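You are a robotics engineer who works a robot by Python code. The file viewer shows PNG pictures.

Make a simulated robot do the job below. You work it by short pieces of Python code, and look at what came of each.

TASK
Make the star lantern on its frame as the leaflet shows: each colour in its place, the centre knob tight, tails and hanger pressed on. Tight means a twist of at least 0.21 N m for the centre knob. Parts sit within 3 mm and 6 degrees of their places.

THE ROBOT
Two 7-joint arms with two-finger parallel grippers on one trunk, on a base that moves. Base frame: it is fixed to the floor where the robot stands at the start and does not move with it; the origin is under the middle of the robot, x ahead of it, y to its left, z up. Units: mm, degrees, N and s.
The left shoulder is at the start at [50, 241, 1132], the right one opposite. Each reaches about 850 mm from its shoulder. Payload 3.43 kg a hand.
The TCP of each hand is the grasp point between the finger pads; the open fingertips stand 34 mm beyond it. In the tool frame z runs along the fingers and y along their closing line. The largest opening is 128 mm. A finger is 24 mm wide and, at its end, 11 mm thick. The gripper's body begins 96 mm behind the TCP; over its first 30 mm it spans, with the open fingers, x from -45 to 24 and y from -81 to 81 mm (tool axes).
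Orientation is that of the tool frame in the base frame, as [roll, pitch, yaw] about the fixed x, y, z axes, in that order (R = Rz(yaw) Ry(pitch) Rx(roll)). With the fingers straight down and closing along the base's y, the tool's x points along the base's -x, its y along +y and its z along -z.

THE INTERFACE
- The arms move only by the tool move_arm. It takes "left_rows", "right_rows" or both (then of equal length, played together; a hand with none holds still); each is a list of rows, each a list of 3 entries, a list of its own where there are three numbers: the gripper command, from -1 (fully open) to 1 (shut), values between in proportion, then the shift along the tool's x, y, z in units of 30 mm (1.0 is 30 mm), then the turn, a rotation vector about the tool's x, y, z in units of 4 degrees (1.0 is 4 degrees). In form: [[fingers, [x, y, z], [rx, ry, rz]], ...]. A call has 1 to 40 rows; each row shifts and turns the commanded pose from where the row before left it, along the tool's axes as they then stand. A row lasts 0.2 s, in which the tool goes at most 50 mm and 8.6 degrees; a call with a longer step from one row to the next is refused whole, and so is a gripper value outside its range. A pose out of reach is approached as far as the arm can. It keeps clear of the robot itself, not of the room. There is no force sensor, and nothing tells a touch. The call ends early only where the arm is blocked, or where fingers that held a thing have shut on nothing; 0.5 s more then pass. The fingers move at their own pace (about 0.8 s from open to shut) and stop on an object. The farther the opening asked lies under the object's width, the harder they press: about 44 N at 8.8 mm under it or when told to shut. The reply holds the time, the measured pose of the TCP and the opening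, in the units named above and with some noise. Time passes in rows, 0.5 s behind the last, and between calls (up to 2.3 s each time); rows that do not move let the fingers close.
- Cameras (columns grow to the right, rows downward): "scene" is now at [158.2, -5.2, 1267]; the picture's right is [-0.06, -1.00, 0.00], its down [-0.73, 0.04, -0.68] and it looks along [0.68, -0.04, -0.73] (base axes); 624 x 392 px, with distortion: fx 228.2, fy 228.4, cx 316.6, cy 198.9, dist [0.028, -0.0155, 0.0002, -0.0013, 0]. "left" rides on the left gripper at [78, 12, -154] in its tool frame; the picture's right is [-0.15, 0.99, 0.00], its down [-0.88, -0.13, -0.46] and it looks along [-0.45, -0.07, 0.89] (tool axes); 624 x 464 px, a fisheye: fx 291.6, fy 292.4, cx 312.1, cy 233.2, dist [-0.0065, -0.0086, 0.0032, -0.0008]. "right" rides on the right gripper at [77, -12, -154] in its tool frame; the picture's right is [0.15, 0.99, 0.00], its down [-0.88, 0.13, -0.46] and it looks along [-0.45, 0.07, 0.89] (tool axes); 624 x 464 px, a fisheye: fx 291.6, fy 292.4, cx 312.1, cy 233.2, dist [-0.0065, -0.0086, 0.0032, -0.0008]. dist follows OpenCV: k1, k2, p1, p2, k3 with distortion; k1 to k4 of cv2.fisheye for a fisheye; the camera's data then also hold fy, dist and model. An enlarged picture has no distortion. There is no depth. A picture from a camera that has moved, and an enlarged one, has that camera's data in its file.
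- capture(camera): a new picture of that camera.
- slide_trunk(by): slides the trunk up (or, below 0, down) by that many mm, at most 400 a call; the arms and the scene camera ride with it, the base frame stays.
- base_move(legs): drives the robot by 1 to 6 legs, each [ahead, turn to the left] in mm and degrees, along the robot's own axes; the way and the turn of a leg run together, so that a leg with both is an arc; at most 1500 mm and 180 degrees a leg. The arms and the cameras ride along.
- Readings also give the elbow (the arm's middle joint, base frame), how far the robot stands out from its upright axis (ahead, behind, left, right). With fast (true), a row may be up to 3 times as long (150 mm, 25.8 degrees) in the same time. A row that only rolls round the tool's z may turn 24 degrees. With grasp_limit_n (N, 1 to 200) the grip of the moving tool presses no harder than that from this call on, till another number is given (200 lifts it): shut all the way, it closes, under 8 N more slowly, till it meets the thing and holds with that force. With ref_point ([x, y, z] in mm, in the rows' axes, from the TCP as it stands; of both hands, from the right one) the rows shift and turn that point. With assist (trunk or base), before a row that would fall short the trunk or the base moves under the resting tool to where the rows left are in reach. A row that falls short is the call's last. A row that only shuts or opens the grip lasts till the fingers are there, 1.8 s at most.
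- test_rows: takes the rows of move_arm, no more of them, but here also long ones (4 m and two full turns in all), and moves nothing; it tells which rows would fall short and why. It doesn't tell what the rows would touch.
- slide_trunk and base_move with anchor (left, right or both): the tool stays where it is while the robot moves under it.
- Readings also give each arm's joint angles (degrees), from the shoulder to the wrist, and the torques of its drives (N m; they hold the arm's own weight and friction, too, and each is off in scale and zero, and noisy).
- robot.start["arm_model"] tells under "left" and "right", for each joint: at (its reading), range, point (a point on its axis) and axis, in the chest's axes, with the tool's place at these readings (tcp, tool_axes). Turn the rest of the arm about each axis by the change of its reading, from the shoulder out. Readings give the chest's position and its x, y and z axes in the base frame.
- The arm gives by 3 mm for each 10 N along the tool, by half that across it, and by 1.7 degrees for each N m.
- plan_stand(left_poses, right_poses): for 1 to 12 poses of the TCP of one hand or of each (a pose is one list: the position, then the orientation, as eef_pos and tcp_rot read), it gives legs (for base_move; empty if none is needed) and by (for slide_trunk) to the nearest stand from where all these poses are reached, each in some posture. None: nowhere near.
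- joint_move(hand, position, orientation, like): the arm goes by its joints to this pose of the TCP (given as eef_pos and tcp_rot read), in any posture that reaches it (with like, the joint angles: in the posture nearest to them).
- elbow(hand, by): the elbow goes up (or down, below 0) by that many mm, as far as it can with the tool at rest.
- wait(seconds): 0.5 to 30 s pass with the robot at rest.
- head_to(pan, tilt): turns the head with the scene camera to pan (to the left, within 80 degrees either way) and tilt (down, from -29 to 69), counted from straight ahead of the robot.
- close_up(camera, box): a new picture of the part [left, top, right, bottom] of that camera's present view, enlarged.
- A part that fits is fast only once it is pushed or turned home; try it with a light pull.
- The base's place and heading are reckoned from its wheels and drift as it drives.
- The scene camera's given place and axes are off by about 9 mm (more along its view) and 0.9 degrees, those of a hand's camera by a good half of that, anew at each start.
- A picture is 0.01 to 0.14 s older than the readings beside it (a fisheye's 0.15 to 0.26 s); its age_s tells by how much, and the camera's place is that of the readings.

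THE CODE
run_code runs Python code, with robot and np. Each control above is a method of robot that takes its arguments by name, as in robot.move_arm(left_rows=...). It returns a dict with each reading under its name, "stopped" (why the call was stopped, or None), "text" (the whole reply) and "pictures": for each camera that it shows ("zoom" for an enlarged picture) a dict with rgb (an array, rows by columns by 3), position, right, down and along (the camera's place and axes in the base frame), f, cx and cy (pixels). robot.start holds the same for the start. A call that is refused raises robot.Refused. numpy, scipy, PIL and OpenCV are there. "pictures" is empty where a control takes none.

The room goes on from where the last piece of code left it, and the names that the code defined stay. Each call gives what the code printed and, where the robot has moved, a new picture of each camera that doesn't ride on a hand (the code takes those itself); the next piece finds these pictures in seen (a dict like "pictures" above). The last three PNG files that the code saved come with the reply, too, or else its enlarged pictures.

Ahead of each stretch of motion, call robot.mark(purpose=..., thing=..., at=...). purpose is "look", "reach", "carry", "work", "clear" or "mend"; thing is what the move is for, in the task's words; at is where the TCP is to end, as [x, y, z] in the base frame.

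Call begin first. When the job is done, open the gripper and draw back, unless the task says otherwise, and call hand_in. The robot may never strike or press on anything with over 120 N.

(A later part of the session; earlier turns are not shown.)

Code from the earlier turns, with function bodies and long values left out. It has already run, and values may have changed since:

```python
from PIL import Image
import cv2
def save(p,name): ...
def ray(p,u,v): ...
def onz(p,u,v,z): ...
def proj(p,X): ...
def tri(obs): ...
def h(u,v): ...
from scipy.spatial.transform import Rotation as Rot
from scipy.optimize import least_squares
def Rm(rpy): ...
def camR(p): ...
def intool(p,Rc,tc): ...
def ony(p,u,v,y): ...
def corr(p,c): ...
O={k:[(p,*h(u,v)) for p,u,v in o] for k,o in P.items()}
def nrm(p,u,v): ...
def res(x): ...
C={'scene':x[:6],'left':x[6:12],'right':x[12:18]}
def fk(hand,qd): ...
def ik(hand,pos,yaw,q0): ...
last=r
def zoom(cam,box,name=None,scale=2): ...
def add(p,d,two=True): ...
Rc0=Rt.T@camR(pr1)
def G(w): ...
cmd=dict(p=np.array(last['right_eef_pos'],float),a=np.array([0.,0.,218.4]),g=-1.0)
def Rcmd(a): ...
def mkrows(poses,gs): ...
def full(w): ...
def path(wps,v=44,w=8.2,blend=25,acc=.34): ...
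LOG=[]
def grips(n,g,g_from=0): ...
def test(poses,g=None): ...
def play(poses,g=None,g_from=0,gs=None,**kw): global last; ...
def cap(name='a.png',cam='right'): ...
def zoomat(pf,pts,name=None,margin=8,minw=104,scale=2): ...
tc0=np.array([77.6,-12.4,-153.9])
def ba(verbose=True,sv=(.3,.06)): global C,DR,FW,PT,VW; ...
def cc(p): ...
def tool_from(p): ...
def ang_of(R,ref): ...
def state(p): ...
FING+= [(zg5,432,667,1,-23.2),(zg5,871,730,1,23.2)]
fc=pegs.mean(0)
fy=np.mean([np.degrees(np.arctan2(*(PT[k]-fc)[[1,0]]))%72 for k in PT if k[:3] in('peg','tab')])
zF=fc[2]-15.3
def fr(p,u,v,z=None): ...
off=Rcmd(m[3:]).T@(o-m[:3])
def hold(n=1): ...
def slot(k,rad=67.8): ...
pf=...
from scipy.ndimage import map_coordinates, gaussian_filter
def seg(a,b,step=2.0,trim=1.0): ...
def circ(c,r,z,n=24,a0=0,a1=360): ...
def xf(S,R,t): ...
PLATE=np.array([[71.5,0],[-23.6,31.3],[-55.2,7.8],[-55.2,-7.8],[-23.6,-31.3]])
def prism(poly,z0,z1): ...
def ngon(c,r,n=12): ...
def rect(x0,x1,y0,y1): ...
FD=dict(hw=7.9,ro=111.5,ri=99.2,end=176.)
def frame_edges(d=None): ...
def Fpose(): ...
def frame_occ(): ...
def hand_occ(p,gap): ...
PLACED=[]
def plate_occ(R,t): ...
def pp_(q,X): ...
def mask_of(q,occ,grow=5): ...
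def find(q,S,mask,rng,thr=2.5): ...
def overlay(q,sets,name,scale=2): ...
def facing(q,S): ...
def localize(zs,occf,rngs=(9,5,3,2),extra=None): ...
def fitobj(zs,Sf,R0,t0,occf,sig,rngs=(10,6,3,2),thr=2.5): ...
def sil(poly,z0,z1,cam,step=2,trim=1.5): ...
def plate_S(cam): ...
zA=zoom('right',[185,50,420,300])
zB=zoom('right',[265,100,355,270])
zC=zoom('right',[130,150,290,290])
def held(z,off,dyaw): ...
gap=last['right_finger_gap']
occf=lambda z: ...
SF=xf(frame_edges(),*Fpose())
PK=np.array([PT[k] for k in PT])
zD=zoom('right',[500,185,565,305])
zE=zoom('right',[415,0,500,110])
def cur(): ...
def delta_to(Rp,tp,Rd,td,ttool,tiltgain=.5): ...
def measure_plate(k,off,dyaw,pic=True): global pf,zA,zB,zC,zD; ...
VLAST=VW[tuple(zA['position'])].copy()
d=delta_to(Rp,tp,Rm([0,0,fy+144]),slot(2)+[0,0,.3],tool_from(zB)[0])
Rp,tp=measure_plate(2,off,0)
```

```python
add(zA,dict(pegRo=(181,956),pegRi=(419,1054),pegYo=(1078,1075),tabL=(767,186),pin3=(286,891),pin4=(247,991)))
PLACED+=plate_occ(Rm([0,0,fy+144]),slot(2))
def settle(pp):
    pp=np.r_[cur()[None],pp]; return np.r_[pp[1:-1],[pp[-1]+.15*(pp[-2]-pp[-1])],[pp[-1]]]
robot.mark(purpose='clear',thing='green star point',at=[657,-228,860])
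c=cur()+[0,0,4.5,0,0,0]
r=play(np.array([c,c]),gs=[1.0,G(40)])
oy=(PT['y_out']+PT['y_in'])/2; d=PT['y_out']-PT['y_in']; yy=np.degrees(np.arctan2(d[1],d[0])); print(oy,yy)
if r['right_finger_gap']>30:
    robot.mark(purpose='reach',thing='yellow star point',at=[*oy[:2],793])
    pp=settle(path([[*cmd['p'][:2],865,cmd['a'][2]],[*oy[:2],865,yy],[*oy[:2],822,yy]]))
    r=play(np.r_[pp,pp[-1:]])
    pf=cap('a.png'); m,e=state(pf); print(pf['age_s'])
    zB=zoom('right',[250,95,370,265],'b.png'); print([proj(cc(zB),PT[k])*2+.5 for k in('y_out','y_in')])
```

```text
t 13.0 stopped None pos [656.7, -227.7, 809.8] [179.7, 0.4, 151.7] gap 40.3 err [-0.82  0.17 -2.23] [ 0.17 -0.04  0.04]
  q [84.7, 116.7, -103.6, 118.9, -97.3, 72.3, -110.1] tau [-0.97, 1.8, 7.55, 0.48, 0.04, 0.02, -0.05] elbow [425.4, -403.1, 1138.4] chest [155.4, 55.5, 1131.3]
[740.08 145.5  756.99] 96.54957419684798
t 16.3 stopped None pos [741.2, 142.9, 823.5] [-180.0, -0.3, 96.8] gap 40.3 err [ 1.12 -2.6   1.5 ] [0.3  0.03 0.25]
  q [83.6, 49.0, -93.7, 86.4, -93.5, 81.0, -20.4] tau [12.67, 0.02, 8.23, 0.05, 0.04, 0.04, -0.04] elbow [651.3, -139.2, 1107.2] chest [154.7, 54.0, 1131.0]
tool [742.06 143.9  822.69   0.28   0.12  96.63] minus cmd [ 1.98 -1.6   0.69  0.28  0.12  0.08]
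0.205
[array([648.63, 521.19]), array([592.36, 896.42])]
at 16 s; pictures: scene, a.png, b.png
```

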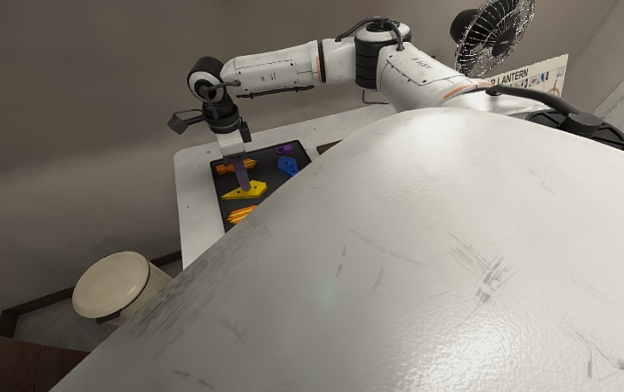

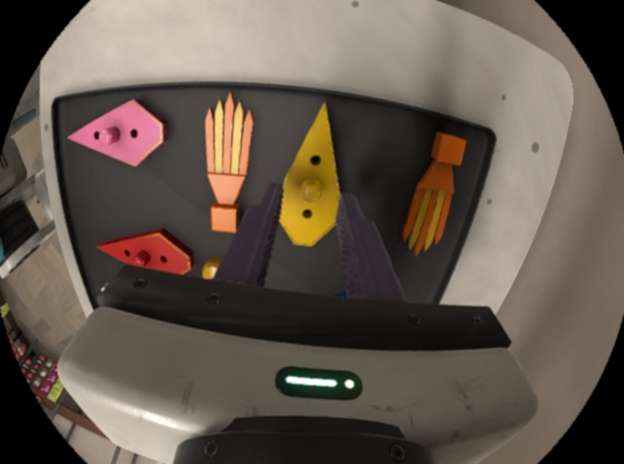

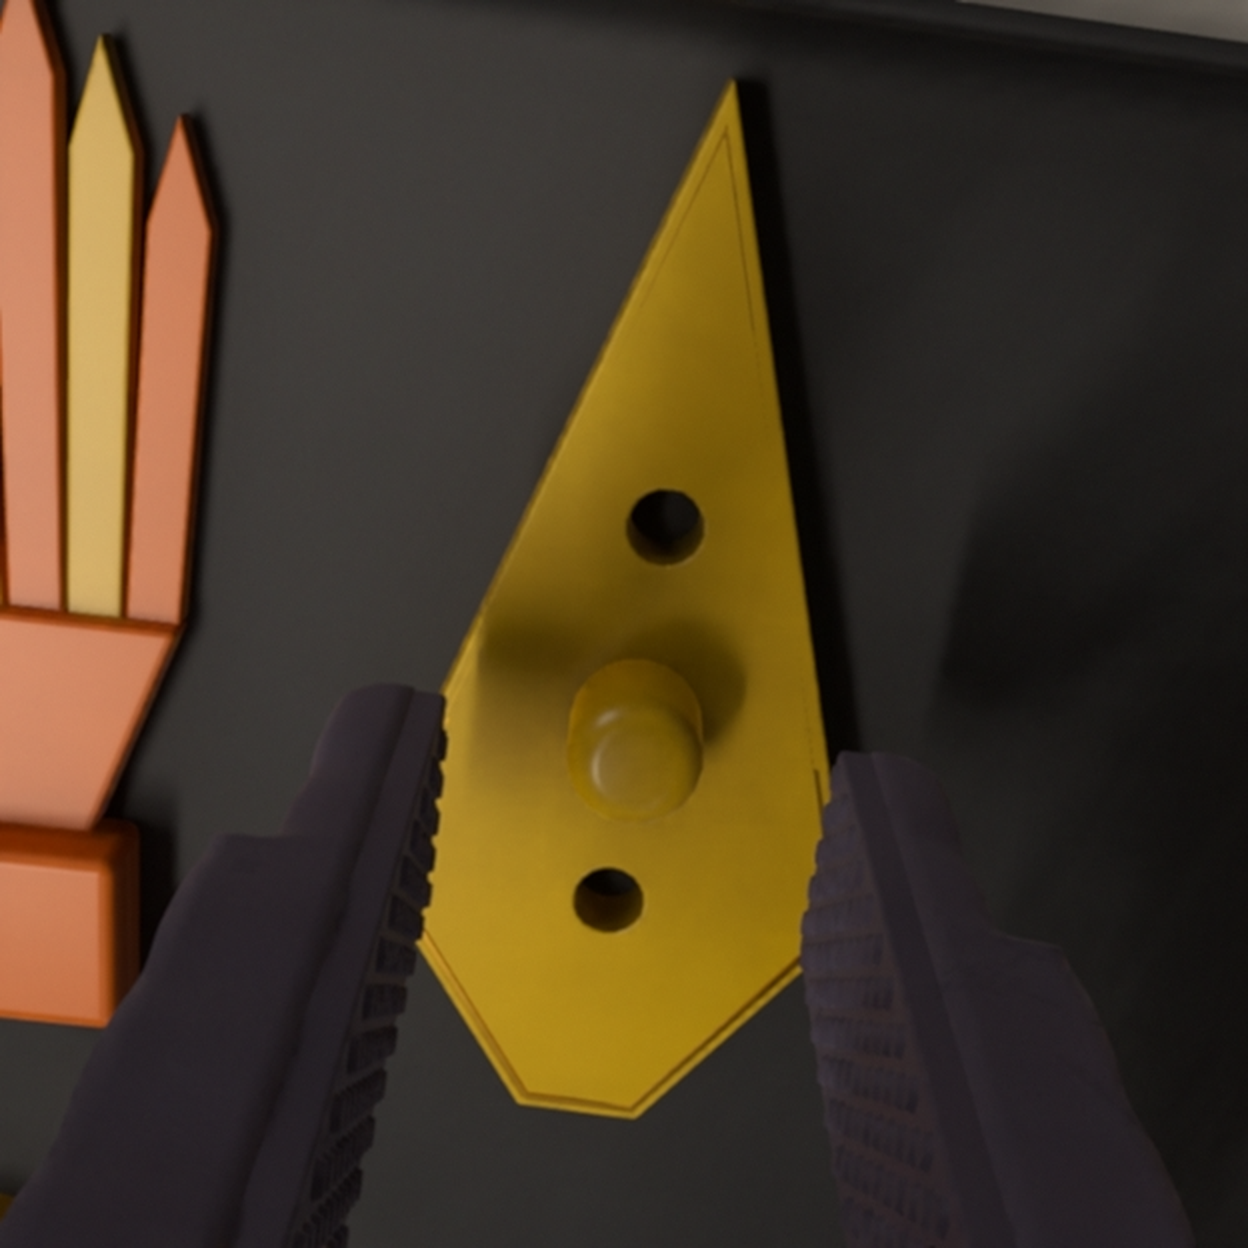

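```python
gap=last['right_finger_gap']
Rp,tp=fitobj([zB],plate_S,Rm([0,0,yy]),oy,lambda z:hand_occ(z,gap),[3,3,3,.15,.15,3],rngs=(16,10,6,3,2)); print(tp,Rot.from_matrix(Rp).as_euler('xyz',degrees=True))
zy1=zB; add(zy1,dict(y_out=(665,527),y_in=(608,900)))
zy2=zoom('right',[190,88,270,238],'a.png'); zy3=zoom('right',[395,122,475,262],'b.png'); zy4=zoom('right',[85,95,230,285],'c.png')
print([proj(cc(zy4),PT[k])*2+.5 for k in('p_out','p_in','r_out','r_in')])
```

```text
obj corr [ 2.22 -0.48 -1.15 -0.03 -0.05 -0.09] n 166 mad px 0.2
[742.3  145.02 755.84] [-0.04  0.04 96.46]
[array([239.53, 326.21]), array([559.23, 362.73]), array([ 561.  , 1043.63]), array([ 809.58, 1069.73])]
at 16 s; pictures: a.png, b.png, c.png
```

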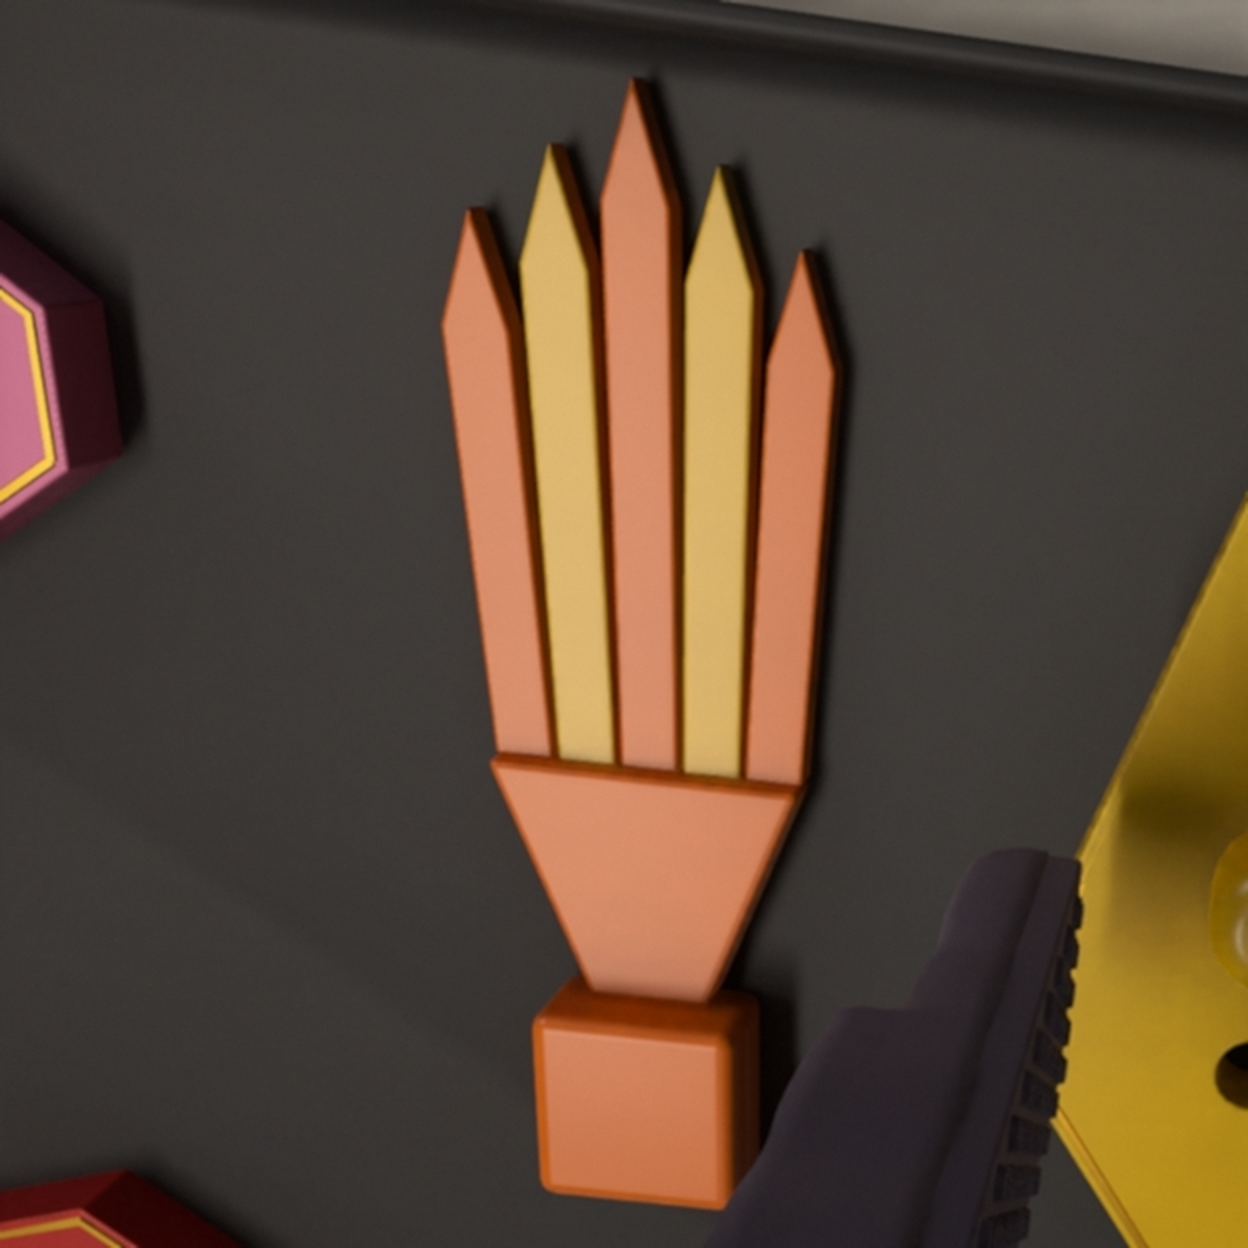

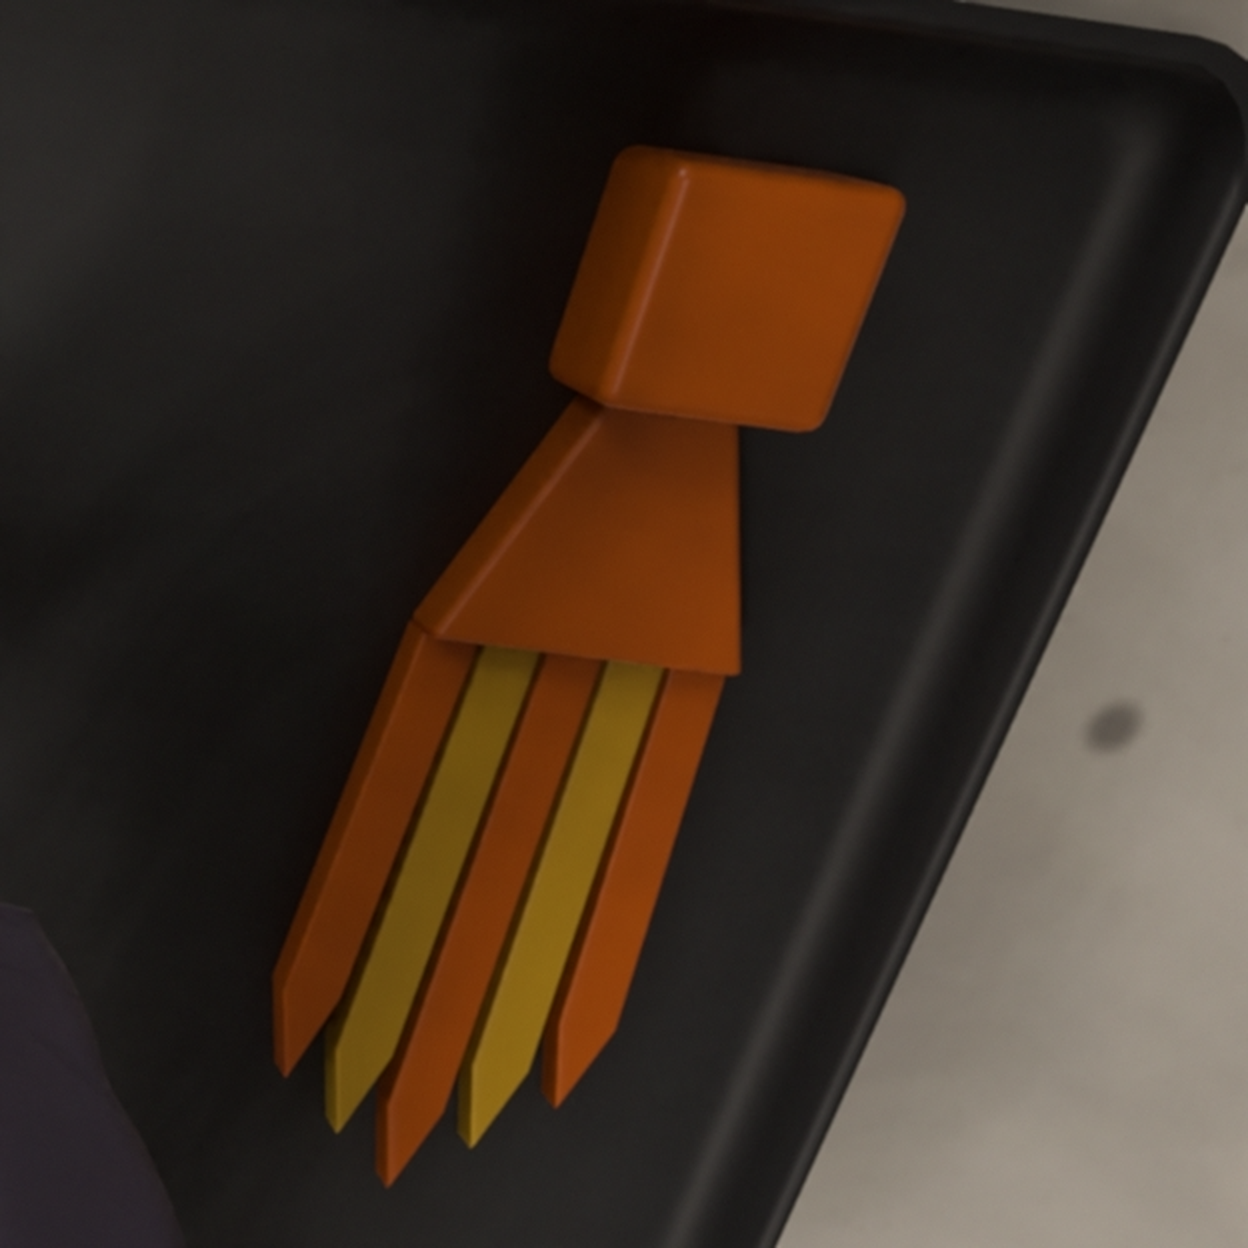

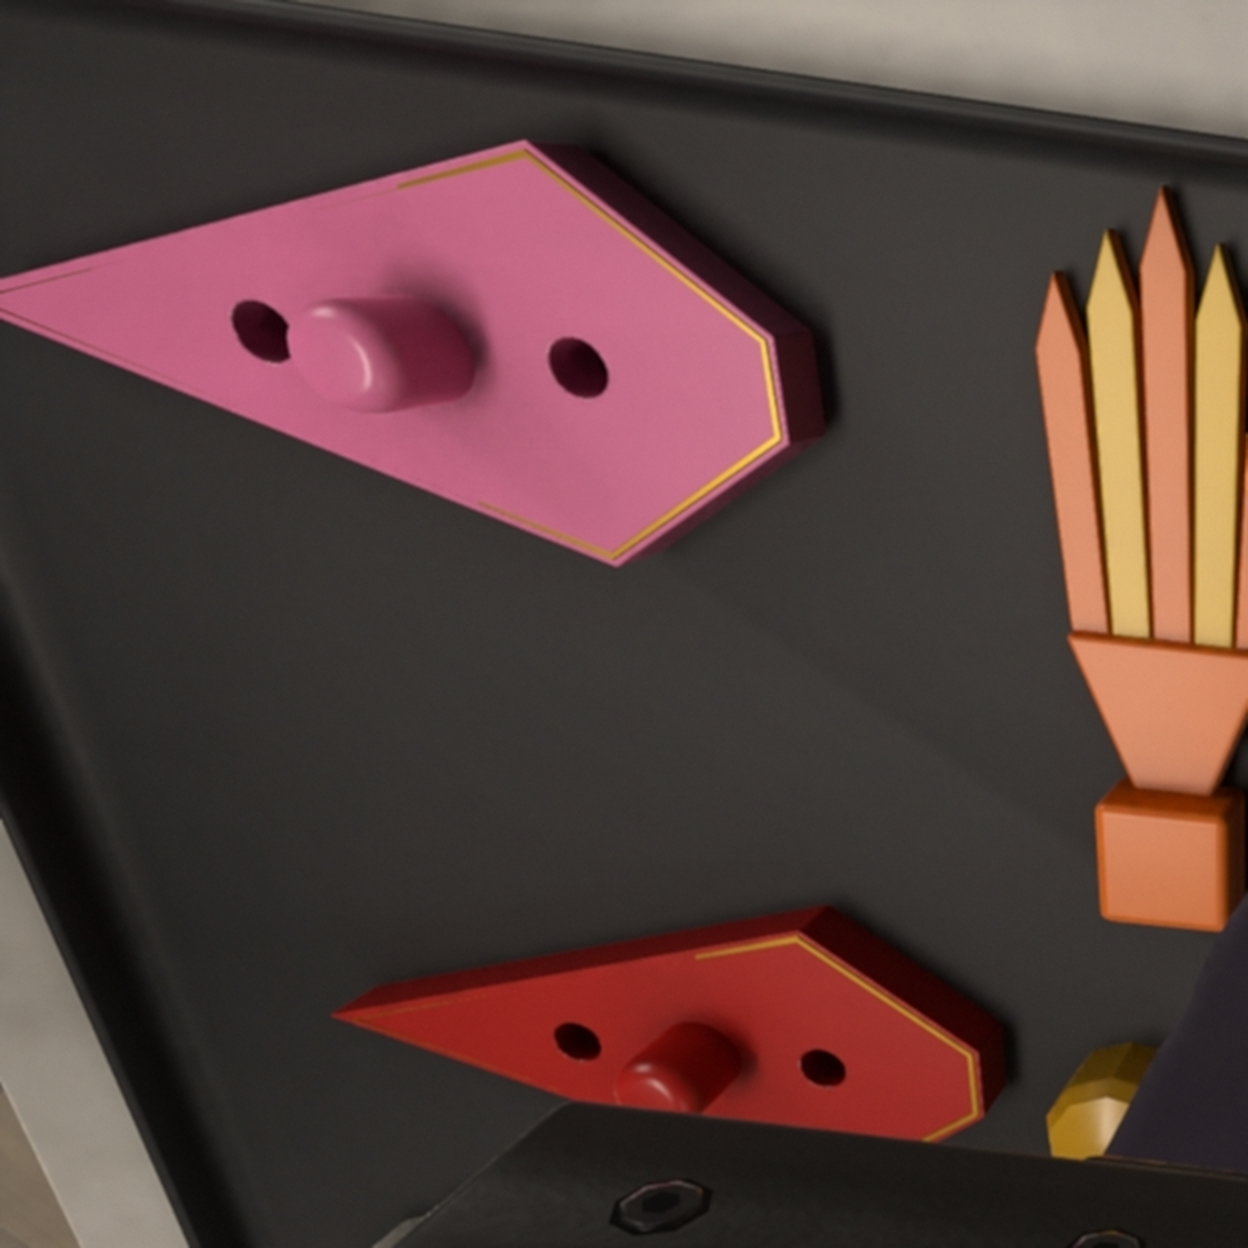

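```python
add(zy4,dict(p_out=(264,331),p_in=(578,367),r_out=(578,1042),r_in=(823,1068)))
def grasp_plate(Rp,tp,dyaw,z):
    m=state(z)[0]; yp=Rot.from_matrix(Rp).as_euler('xyz',degrees=True)[2]-dyaw
    d=np.r_[tp+[0,0,35.8]-m[:3],0,0,(yp-m[5]+180)%360-180]; print('down',d)
    play(path([cur()+d],v=22,acc=.5)); r=play(hold(),1.0)
    return 10<r['right_finger_gap']<19
def go(wps,g=None,g_from=0,**kw):
    pp=settle(path(wps,**kw)); return play(np.r_[pp,pp[-1:]],g,g_from)
off=np.array([0,0,36.])
if grasp_plate(Rp,tp,0,zy1):
    t=slot(1)+[0,0,36]; yw=fy+72
    robot.mark(purpose='carry',thing='yellow star point',at=t.tolist())
    go([[*cmd['p'][:2],865,cmd['a'][2]],[*t[:2],865,yw],[*t[:2],t[2]+22,yw]],v=40,blend=22)
    Rp,tp=measure_plate(1,off,0)
```

```text
tool [742.06 143.9  822.69   0.28   0.12  96.63] minus cmd [ 1.98 -1.6   0.69  0.28  0.12  0.08]
down [  0.24   1.12 -31.05   0.     0.    -0.17]
t 17.4 stopped None pos [738.9, 146.4, 789.7] [-180.0, -0.2, 96.8] gap 40.3 err [-1.42 -0.22 -1.25] [0.2  0.02 0.42]
  q [80.2, 47.7, -94.6, 84.6, -95.4, 77.4, -20.4] tau [12.38, 1.69, 8.08, 0.23, -0.07, 0.02, 0.06] elbow [650.1, -135.5, 1092.6] chest [154.6, 54.0, 1131.0]
t 18.3 stopped None pos [738.8, 146.4, 789.8] [-179.8, -0.2, 96.2] gap 14.1 err [-1.52 -0.22 -1.15] [ 0.18  0.22 -0.18]
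  q [80.2, 47.7, -94.6, 84.7, -95.4, 77.5, -19.9] tau [12.83, 0.88, 7.91, 0.09, 0.04, 0.01, -0.05] elbow [650.1, -135.5, 1092.6] chest [154.6, 54.0, 1131.0]
t 21.4 stopped None pos [728.3, -192.4, 831.7] [-179.9, 0.4, 80.1] gap 14.1 err [-0.47  0.74 -2.08] [-0.38  0.17  0.21]
  q [82.7, 102.7, -95.8, 106.1, -92.2, 77.4, -38.1] tau [2.03, 1.3, 8.2, 0.2, -0.02, 0.09, 0.04] elbow [493.9, -373.8, 1136.1] chest [154.8, 54.0, 1131.0]
view corr [-2.99  1.48 -0.62 -0.02 -0.01 -0.08] n 165 mad px 0.32
view corr [-3.11  1.81 -0.69  0.04  0.01 -0.09] n 469 mad px 0.25
obj corr [-0.42 -0.88  2.55  0.17  0.23 -0.39] n 119 mad px 0.08
plate minus slot [-3.26 -1.19 24.7 ] tilt [0.52 0.12] yaw -0.04
at 21 s; pictures: scene, a.png
```

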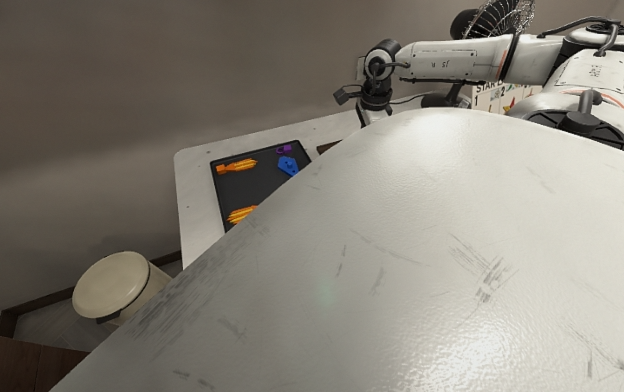

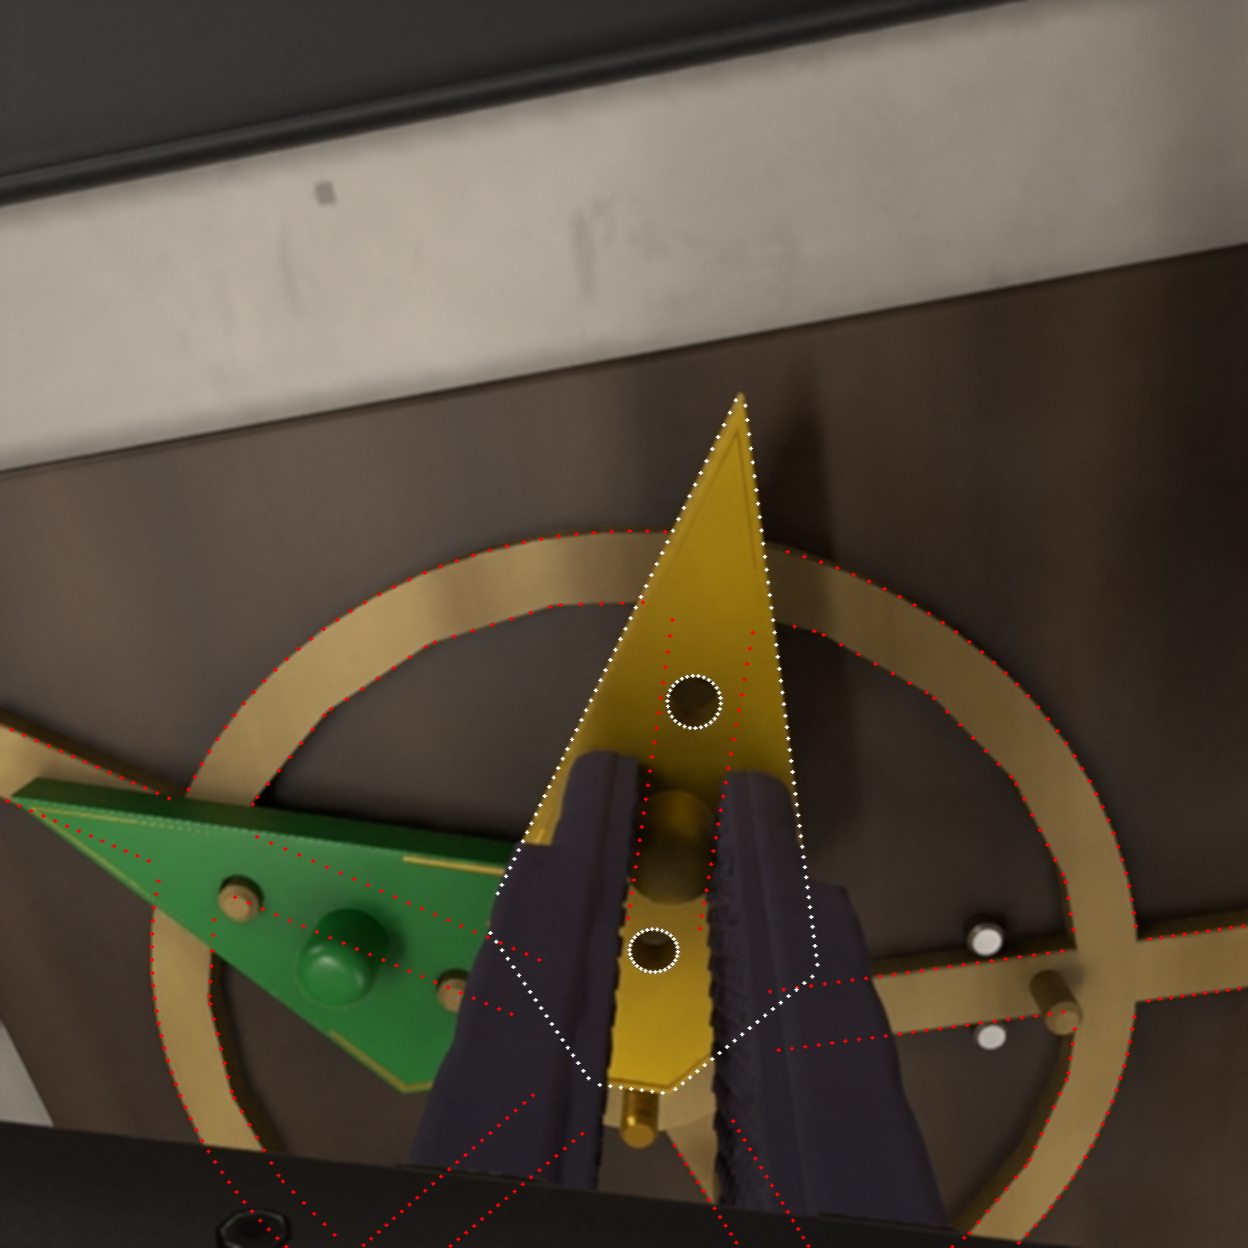

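```python
add(zA,dict(pegLo=(237,906),pegTo=(1063,1021),pin6=(988,941),pin5=(991,1037),post=(638,1133),spotC=(324,193)))
import inspect,copy
BK=copy.deepcopy((C,PT,VW,fc,fy,zF))
LAG={(584.8,-55.9,988.4):(np.array([-.24,.6,.76]),4.),(587.7,-54.8,947.3):(np.array([0,0,1.]),3.)}
def ba(verbose=True,sv=(.6,.13)):
    global C,PT,DR,FW
    names=[k for k in O if len({tuple(o[0]['position']) for o in O[k]})>1]
    X0=np.array([PT[k] if k in PT else tri([(cc(p),u,v) for p,u,v in O[k]])[0] for k in names])
    ob=[(i,['scene','left','right'].index(p['cam']),camR(p),p['position'],nrm(p,u,v),p['f'],p.get('ep',1),tuple(p['position'])) for i,k in enumerate(names) for p,u,v in O[k]]
    views=list(dict.fromkeys(o[7] for o in ob)); VI=np.array([views.index(o[7]) for o in ob]); nv=len(views)
    I=np.array([o[0] for o in ob]);CI=np.array([o[1] for o in ob]);RR=np.array([o[2] for o in ob]);TT=np.array([o[3] for o in ob]);N=np.array([o[4] for o in ob]);F=np.array([o[5] for o in ob]);EP=np.array([o[6] for o in ob])
    Wv=[]
    for j,v in enumerate(views):
        Cv=np.diag(np.repeat(sv,3)**2)
        if v in LAG: d=RR[list(VI).index(j)].T@LAG[v][0]*LAG[v][1]; Cv[:3,:3]+=np.outer(d,d)
        Wv.append(np.linalg.inv(np.linalg.cholesky(Cv)))
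    Wv=np.array(Wv)
    fl=[[names.index(k) for k in names if k.endswith('_in') or k.endswith('_out') or k=='gtip'],[names.index(k) for k in names if k.startswith('peg')]]
    FN=np.array([nrm(p,*h(u,v)) for p,u,v,_,_ in FING]); FS=np.array([[a[3],a[4]] for a in FING],float)
    def res(x):
        Cs=x[:18].reshape(3,6); V=x[23:23+6*nv].reshape(-1,6); X=x[23+6*nv:].reshape(-1,3); A=Cs[CI]+V[VI]; dR=Rot.from_rotvec(np.radians(A[:,3:])).as_matrix()
        Y=X[I].copy(); Y[EP==0]=Y[EP==0]@Rm([0,0,x[22]]).T+[x[20],x[21],0]
        c=np.einsum('nji,nj->ni',RR,Y-TT)-A[:,:3]; c=np.einsum('nji,nj->ni',dR,c)
        out=[((c[:,:2]/c[:,2:]-N)*F[:,None]/.6).ravel()]
        Fp=np.stack([FS[:,0]*x[18],FS[:,1]+np.sign(FS[:,1])*x[19],34+0*FS[:,0]],1)
        c=((Fp-tc0)@Rc0-Cs[2,:3])@Rot.from_rotvec(np.radians(Cs[2,3:])).as_matrix(); out.append(((c[:,:2]/c[:,2:]-FN)*200/.3).ravel())
        out.append((Cs/[[6,6,10,.6,.6,.6],[3.5,3.5,6,.35,.35,.35],[3.5,3.5,6,.35,.35,.35]]).ravel()); out.append(x[19:23]/[.7,5,5,.5]); out.append(np.einsum('nij,nj->ni',Wv,V).ravel())
        for f_ in fl: out.append((X[f_,2]-X[f_,2].mean())/.1)
        return np.concatenate(out)
    sol=least_squares(res,np.r_[C['scene'],C['left'],C['right'],FW,DR,np.zeros(6*nv),X0.ravel()],loss='soft_l1',f_scale=2); x=sol.x
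    C={'scene':x[:6],'left':x[6:12],'right':x[12:18]}; DR=x[20:23]; FW=x[18:20]; PT=dict(zip(names,x[23+6*nv:].reshape(-1,3))); VW.update(dict(zip(views,x[23:23+6*nv].reshape(-1,6))))
    print(C,FW,DR,round(sol.cost,1)); sd=np.sqrt(np.diag(np.linalg.inv(sol.jac.T@sol.jac))); print('sd right',sd[12:18])
    for k in views: print(np.array(k),VW[k])
    if verbose:
        for k in names: print(k,PT[k],end='; ')
    e=np.linalg.norm(sol.fun[:2*len(I)].reshape(-1,2),axis=1); print('\nbig',[(names[I[j]],int(VI[j]),float(round(e[j],1))) for j in np.where(e>2)[0]],'fing',sol.fun[2*len(I):2*len(I)+2*len(FING)])
ba()
```

```text
{'scene': array([ 0.16,  6.62, -4.77, -0.09,  0.48, -0.96]), 'left': array([0.36, 1.8 , 5.34, 0.04, 0.01, 0.3 ]), 'right': array([ 2.64,  4.84, -9.4 , -0.44, -0.24,  0.01])} [11.69  0.92] [-1.02 -1.64  0.49] 64.8
sd right [0.36 0.38 0.86 0.09 0.09 0.09]
[ 158.2   -5.2 1267. ] [ 0.    0.06 -0.02 -0.    0.02 -0.04]
[ 326.1  190.2 1181.3] [0.01 0.05 0.05 0.01 0.   0.04]
[ 330.2 -180.6 1249.4] [ 0.02  0.11 -0.22 -0.    0.05  0.03]
[ 525.8  120.4 1249.8] [-0.27 -0.15  0.12 -0.   -0.01  0.05]
[584.8 -55.9 988.4] [ 0.14  0.31  0.78 -0.08  0.04  0.01]
[587.7 -54.8 947.3] [-0.72 -0.78  0.91  0.05 -0.06 -0.07]
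[721.1 218.8 977. ] [-0.04 -0.37 -0.45  0.06 -0.1  -0.05]
[ 731.  -113.   986.1] [-0.48  0.72 -0.65 -0.15 -0.19  0.03]
[ 582.8 -200.6  965.6] [ 0.25 -0.33  0.82  0.08  0.05 -0.11]
g_out [639.01 -34.48 755.3 ]; g_in [686.3  -26.66 755.3 ]; r_in [611.24  34.34 755.28]; r_out [563.53  27.83 755.26]; p_in [572.29 159.79 755.28]; p_out [524.82 152.46 755.26]; ros [537.68 -58.97 755.17]; gtip [592.02 -42.26 755.29]; gtipb [592.47 -41.92 743.58]; pegLo [ 636.83 -217.54  777.47]; pegLi [ 679.03 -240.29  777.56]; pegRo [ 651.82 -324.56  777.48]; pegRi [ 686.49 -291.54  777.49]; tabL [ 572.18 -182.44  772.89]; pin1 [ 653.44 -212.11  760.88]; pin2 [ 641.12 -234.31  761.71]; pin3 [ 652.08 -307.42  760.32]; pin4 [ 668.75 -325.47  762.05]; spotA [418.74 149.92 738.53]; boardc [ 550.1  -144.21  752.67]; tabR [ 598.93 -376.64  772.72]; pegYo [ 734.27 -170.89  777.52]; pegYi [ 725.86 -218.09  777.51]; pegPo [ 757.63 -343.39  777.5 ]; pegPi [ 737.06 -300.6   777.52]; post [ 718.31 -261.15  798.69]; y_out [738.75 169.24 755.28]; y_in [744.25 121.55 755.28]; b_out [778.14   1.03 755.28]; b_in [824.18  15.53 755.28]; t1blk [672.67  98.49 758.78]; hblk [889.38  -2.12 759.29]; pegTi [ 761.5 -255.2  777.5]; pegTo [ 808.88 -248.57  777.49]; pin5 [ 798.55 -262.65  761.18]; pin6 [ 795.66 -238.01  760.53]; spotC [666.03 -91.52 739.99]; rc_in [614.85   3.45 755.24]; 
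big [('pin3', 8, 2.1), ('post', 3, 2.2)] fing [ 0.19 -0.68 -0.   -0.42  0.05  0.09  0.51  0.58  0.33  0.47  0.18  0.01  0.16  0.18 -0.66 -0.12]
at 21 s; pictures: none, as the robot has not moved
```

```python
pk=[k for k in PT if k.startswith('peg')]
fc=np.mean([PT[k] for k in pk],0); fy=np.mean([np.degrees(np.arctan2(*(PT[k]-fc)[[1,0]]))%72 for k in PT if k[:3]=='tab' or (k[:3]=='peg' and k[-1]=='o')])
sc=np.linalg.norm(PT['pegLo']-PT['pegPo'])/np.linalg.norm(BK[1]['pegLo']-BK[1]['pegPo']); zF=fc[2]-15.35
print(fc,fy,sc,[round(float(np.linalg.norm(PT[k]-fc)),2) for k in pk],[np.linalg.norm((PT[k]-fc)[:2]) for k in('tabL','tabR')])
FD={k:v*sc for k,v in FD.items()}; PLATE=PLATE*sc
def plate_S(cam): return np.concatenate([sil(PLATE,-11.8,0,cam),circ([24,0],4.5,0,30),circ([-24,0],4.5,0,30)])
def slot(k,rad=68.0): 
    a=np.radians(fy+72*k); return np.array([fc[0]+rad*np.cos(a),fc[1]+rad*np.sin(a),zF+12])
off=np.array([-.9,0,33.6])
Rp,tp=measure_plate(1,off,0,False)
d=delta_to(Rp,tp,Rm([0,0,fy+72]),slot(1)+[0,0,19],tool_from(zB)[0]); print(d)
c=cur()+d; r=play(np.array([cur()+.7*d,c,c]))
Rp,tp=measure_plate(1,off,0,False)
```

```text
[ 717.94 -261.07  777.5 ] 7.818746083199356 1.0041994924466247 [92.05, 44.11, 91.66, 43.79, 91.64, 43.7, 91.39, 43.92, 43.96, 91.8] [np.float64(165.61790853795637), np.float64(165.8935959321035)]
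view corr [-1.79  1.71 -0.14 -0.01  0.02 -0.01] n 168 mad px 0.33
view corr [-2.1   2.24 -0.24  0.1   0.07  0.  ] n 472 mad px 0.26
obj corr [-0.32 -0.25 -0.37  0.36 -0.39 -0.35] n 122 mad px 0.06
plate minus slot [-3.25 -0.86 25.52] tilt [-0.15 -0.25] yaw 0.01
[ 3.3   0.93 -6.53 -0.11  0.1  -0.01]
t 22.1 stopped None pos [731.2, -192.0, 825.9] [-179.9, 0.2, 80.1] gap 14.1 err [-0.87  0.21 -1.36] [-0.07  0.04  0.22]
  q [82.2, 101.9, -96.4, 105.0, -92.2, 76.3, -38.3] tau [2.37, 2.38, 8.33, 0.28, -0.09, -0.01, 0.02] elbow [499.7, -369.3, 1134.2] chest [154.6, 54.0, 1131.0]
view corr [-0.64 -0.02 -0.48  0.11 -0.04 -0.16] n 155 mad px 0.34
view corr [-0.71  0.5  -0.61  0.22 -0.04 -0.17] n 445 mad px 0.28
obj corr [-0.34 -0.26 -0.4   0.39 -0.35 -0.35] n 122 mad px 0.04
plate minus slot [ 0.62  0.15 18.24] tilt [-0.03 -0.24] yaw 0.04
at 22 s; pictures: scene, 085_zoom.png, 086_zoom.png, 087_zoom.png
```

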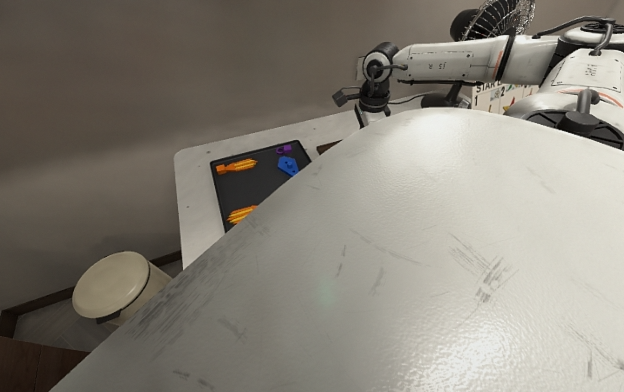

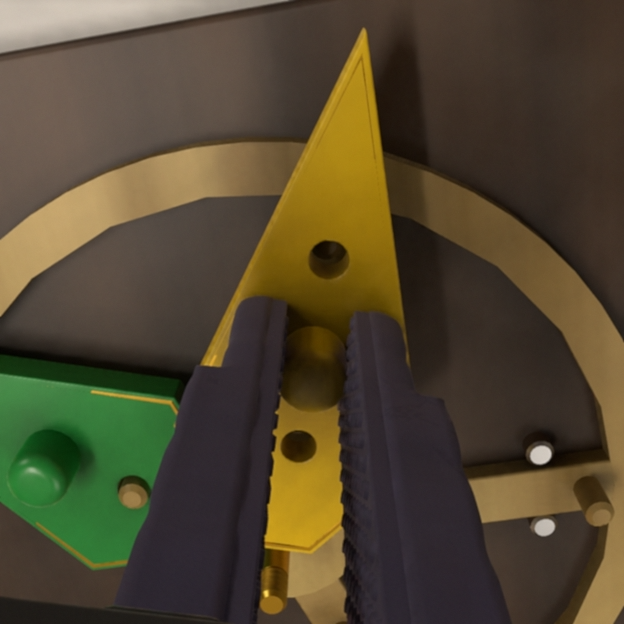

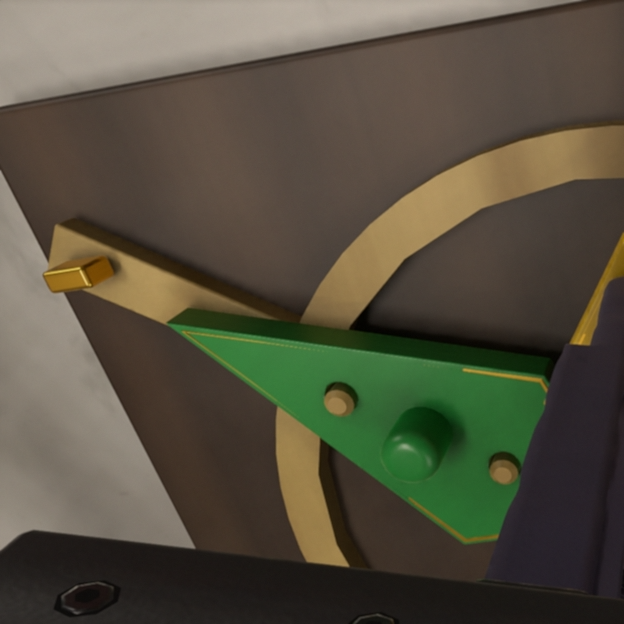

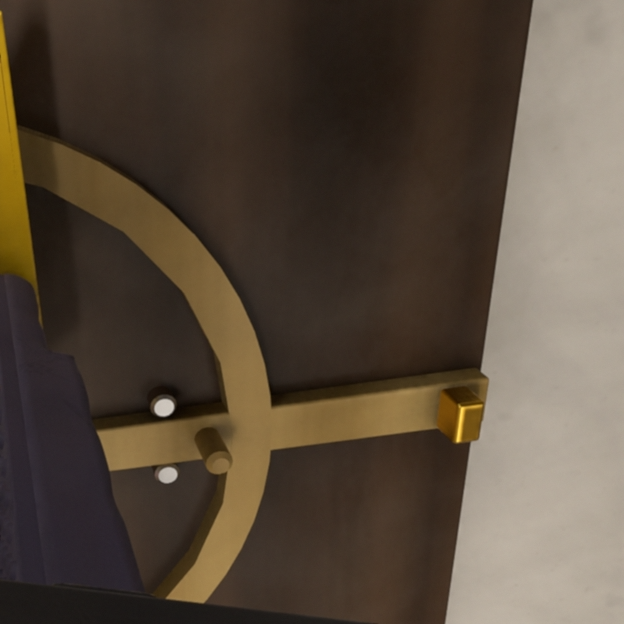

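```python
def lower_plate(k,Rp,tp,off,dyaw,pic=True):
    d=delta_to(Rp,tp,Rm([0,0,fy+72*k]),slot(k)+[0,0,-.5],tool_from(zB)[0],.3); print('lower',d)
    a=d.copy(); a[2]=min(-1,16.5-(tp[2]-slot(k)[2])); c=cur()
    play(np.array([c+a,c+a+.35*(d-a),c+a+.75*(d-a),c+d]))
    return measure_plate(k,off,dyaw,pic)
Rp,tp=lower_plate(1,Rp,tp,off,0)
```

```text
lower [ -0.6   -0.11 -18.75  -0.07   0.02  -0.04]
t 23.2 stopped None pos [731.2, -191.6, 809.4] [-180.0, 0.0, 80.2] gap 14.1 err [-0.27  0.72  0.89] [ 0.18 -0.12  0.36]
  q [80.6, 101.1, -98.2, 104.1, -92.6, 72.7, -38.4] tau [1.55, 2.15, 7.13, -0.15, 0.18, -0.04, -0.05] elbow [506.3, -368.7, 1132.3] chest [154.3, 54.0, 1131.1]
view corr [-1.34 -0.45 -0.19  0.16 -0.12 -0.13] n 137 mad px 0.34
view corr [-1.47 -0.15 -0.34  0.22 -0.1  -0.17] n 396 mad px 0.28
obj corr [-0.33 -0.3  -0.28  0.48 -0.11 -0.36] n 122 mad px 0.03
plate minus slot [0.45 0.01 1.9 ] tilt [ 0.21 -0.46] yaw 0.04
at 23 s; pictures: scene, a.png
```

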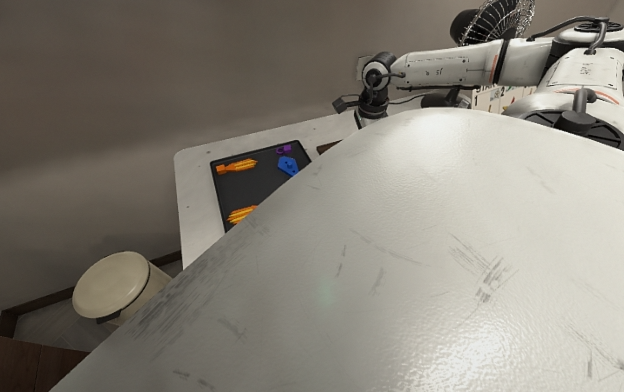

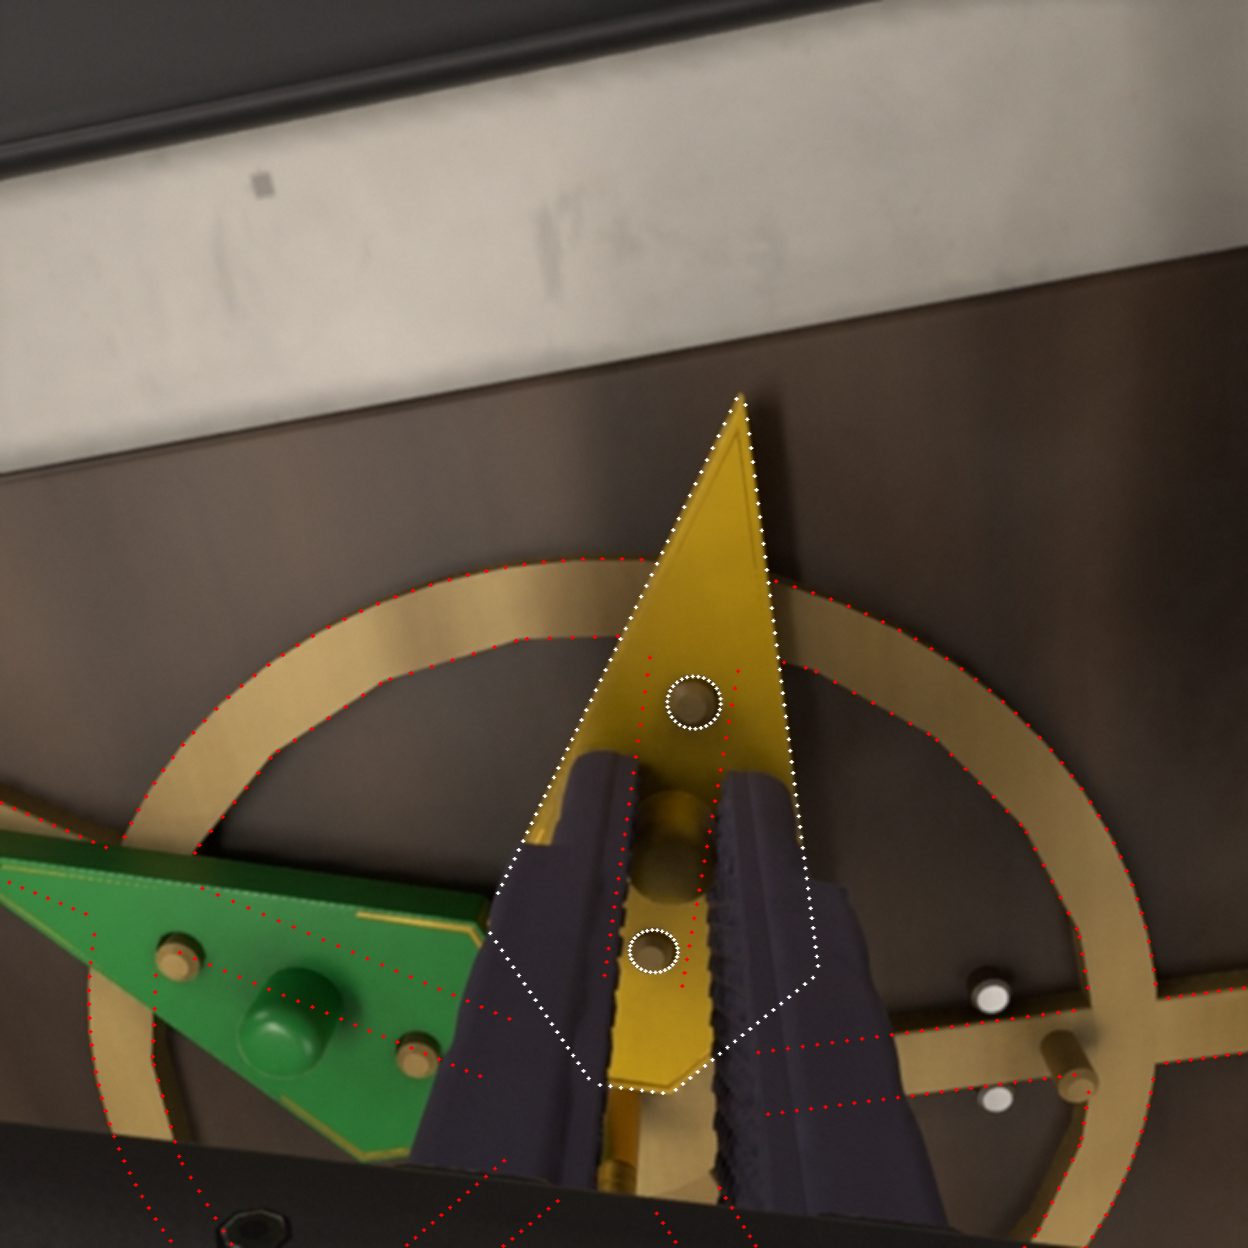

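```python
def check_placed(k,zs):
    R,t=fitobj(zs,plate_S,Rm([0,0,fy+72*k]),slot(k),lambda z:hand_occ(z,last['right_finger_gap'])+frame_occ()+[o_ for j in range(5) if j!=k and j in DONE for o_ in plate_occ(Rm([0,0,fy+72*j]),slot(j))],[1,1,2,1,1,1],rngs=(6,4,2))
    print('placed',k,t-slot(k),Rot.from_matrix(Rm([0,0,fy+72*k]).T@R).as_euler('xyz',degrees=True))
DONE=[2,1]; check_placed(2,[zA,zC])
PLACED=[o_ for j in DONE for o_ in plate_occ(Rm([0,0,fy+72*j]),slot(j))]
def tray_plate(n):
    o=(PT[n+'_out']+PT[n+'_in'])/2; d=PT[n+'_out']-PT[n+'_in']; return o,np.degrees(np.arctan2(d[1],d[0]))%360
def look_tray_plate(o,yw):
    global pf,zB
    pf=cap('a.png'); zB=zoom('right',[245,85,375,275])
    Rp,tp=fitobj([zB],plate_S,Rm([0,0,yw]),o,lambda z:hand_occ(z,last['right_finger_gap']),[3,3,3,.15,.15,3],rngs=(16,10,6,3,2)); print(tp,Rot.from_matrix(Rp).as_euler('xyz',degrees=True))
    overlay(cc(zB),[(xf(plate_S(Rp.T@(cc(zB)['position']-tp)),Rp,tp),(255,255,255))],'b.png',1)
    return Rp,tp
c=cur()+[0,0,-1.5,0,0,0]
r=play(np.array([c,c]),gs=[1.0,G(40)])
o,yw=tray_plate('r'); print(o,yw)
if r['right_finger_gap']>30:
    robot.mark(purpose='reach',thing='red star point',at=[*o[:2],792])
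    go([[*cmd['p'][:2],860,cmd['a'][2]],[*o[:2],860,yw-10],[*o[:2],820,yw]])
    Rp,tp=look_tray_plate(o,yw)
```

```text
obj corr [-0.12  0.47 -0.14 -0.09  0.11  0.1 ] n 160 mad px 0.03
placed 2 [-0.12  0.47 -0.14] [ 0.13 -0.05  0.1 ]
t 24.1 stopped None pos [731.9, -192.9, 808.9] [179.9, 0.0, 79.7] gap 40.0 err [ 0.43 -0.58  1.89] [ 0.16 -0.22 -0.14]
  q [80.5, 100.9, -98.2, 103.9, -92.5, 72.6, -37.9] tau [0.76, 0.93, 6.36, 0.23, 0.11, 0.12, 0.08] elbow [506.4, -368.7, 1135.7] chest [154.2, 54.2, 1131.0]
[587.39  31.09 755.27] 187.7767933317098
t 27.9 stopped None pos [586.2, 30.4, 819.1] [179.8, -0.1, -172.4] gap 40.3 err [-1.19 -0.69 -0.9 ] [ 0.18  0.13 -0.18]
  q [80.9, 73.3, -97.5, 131.5, -102.7, 79.7, -89.5] tau [6.69, 0.65, 7.48, 0.61, 0.12, 0.08, 0.01] elbow [607.7, -264.2, 1111.9] chest [154.6, 55.7, 1132.1]
obj corr [-1.63  0.57 -0.76  0.07 -0.08 -0.16] n 165 mad px 0.23
[585.76  31.66 754.51] [  -0.05    0.08 -172.38]
at 28 s; pictures: scene, a.png, b.png
```

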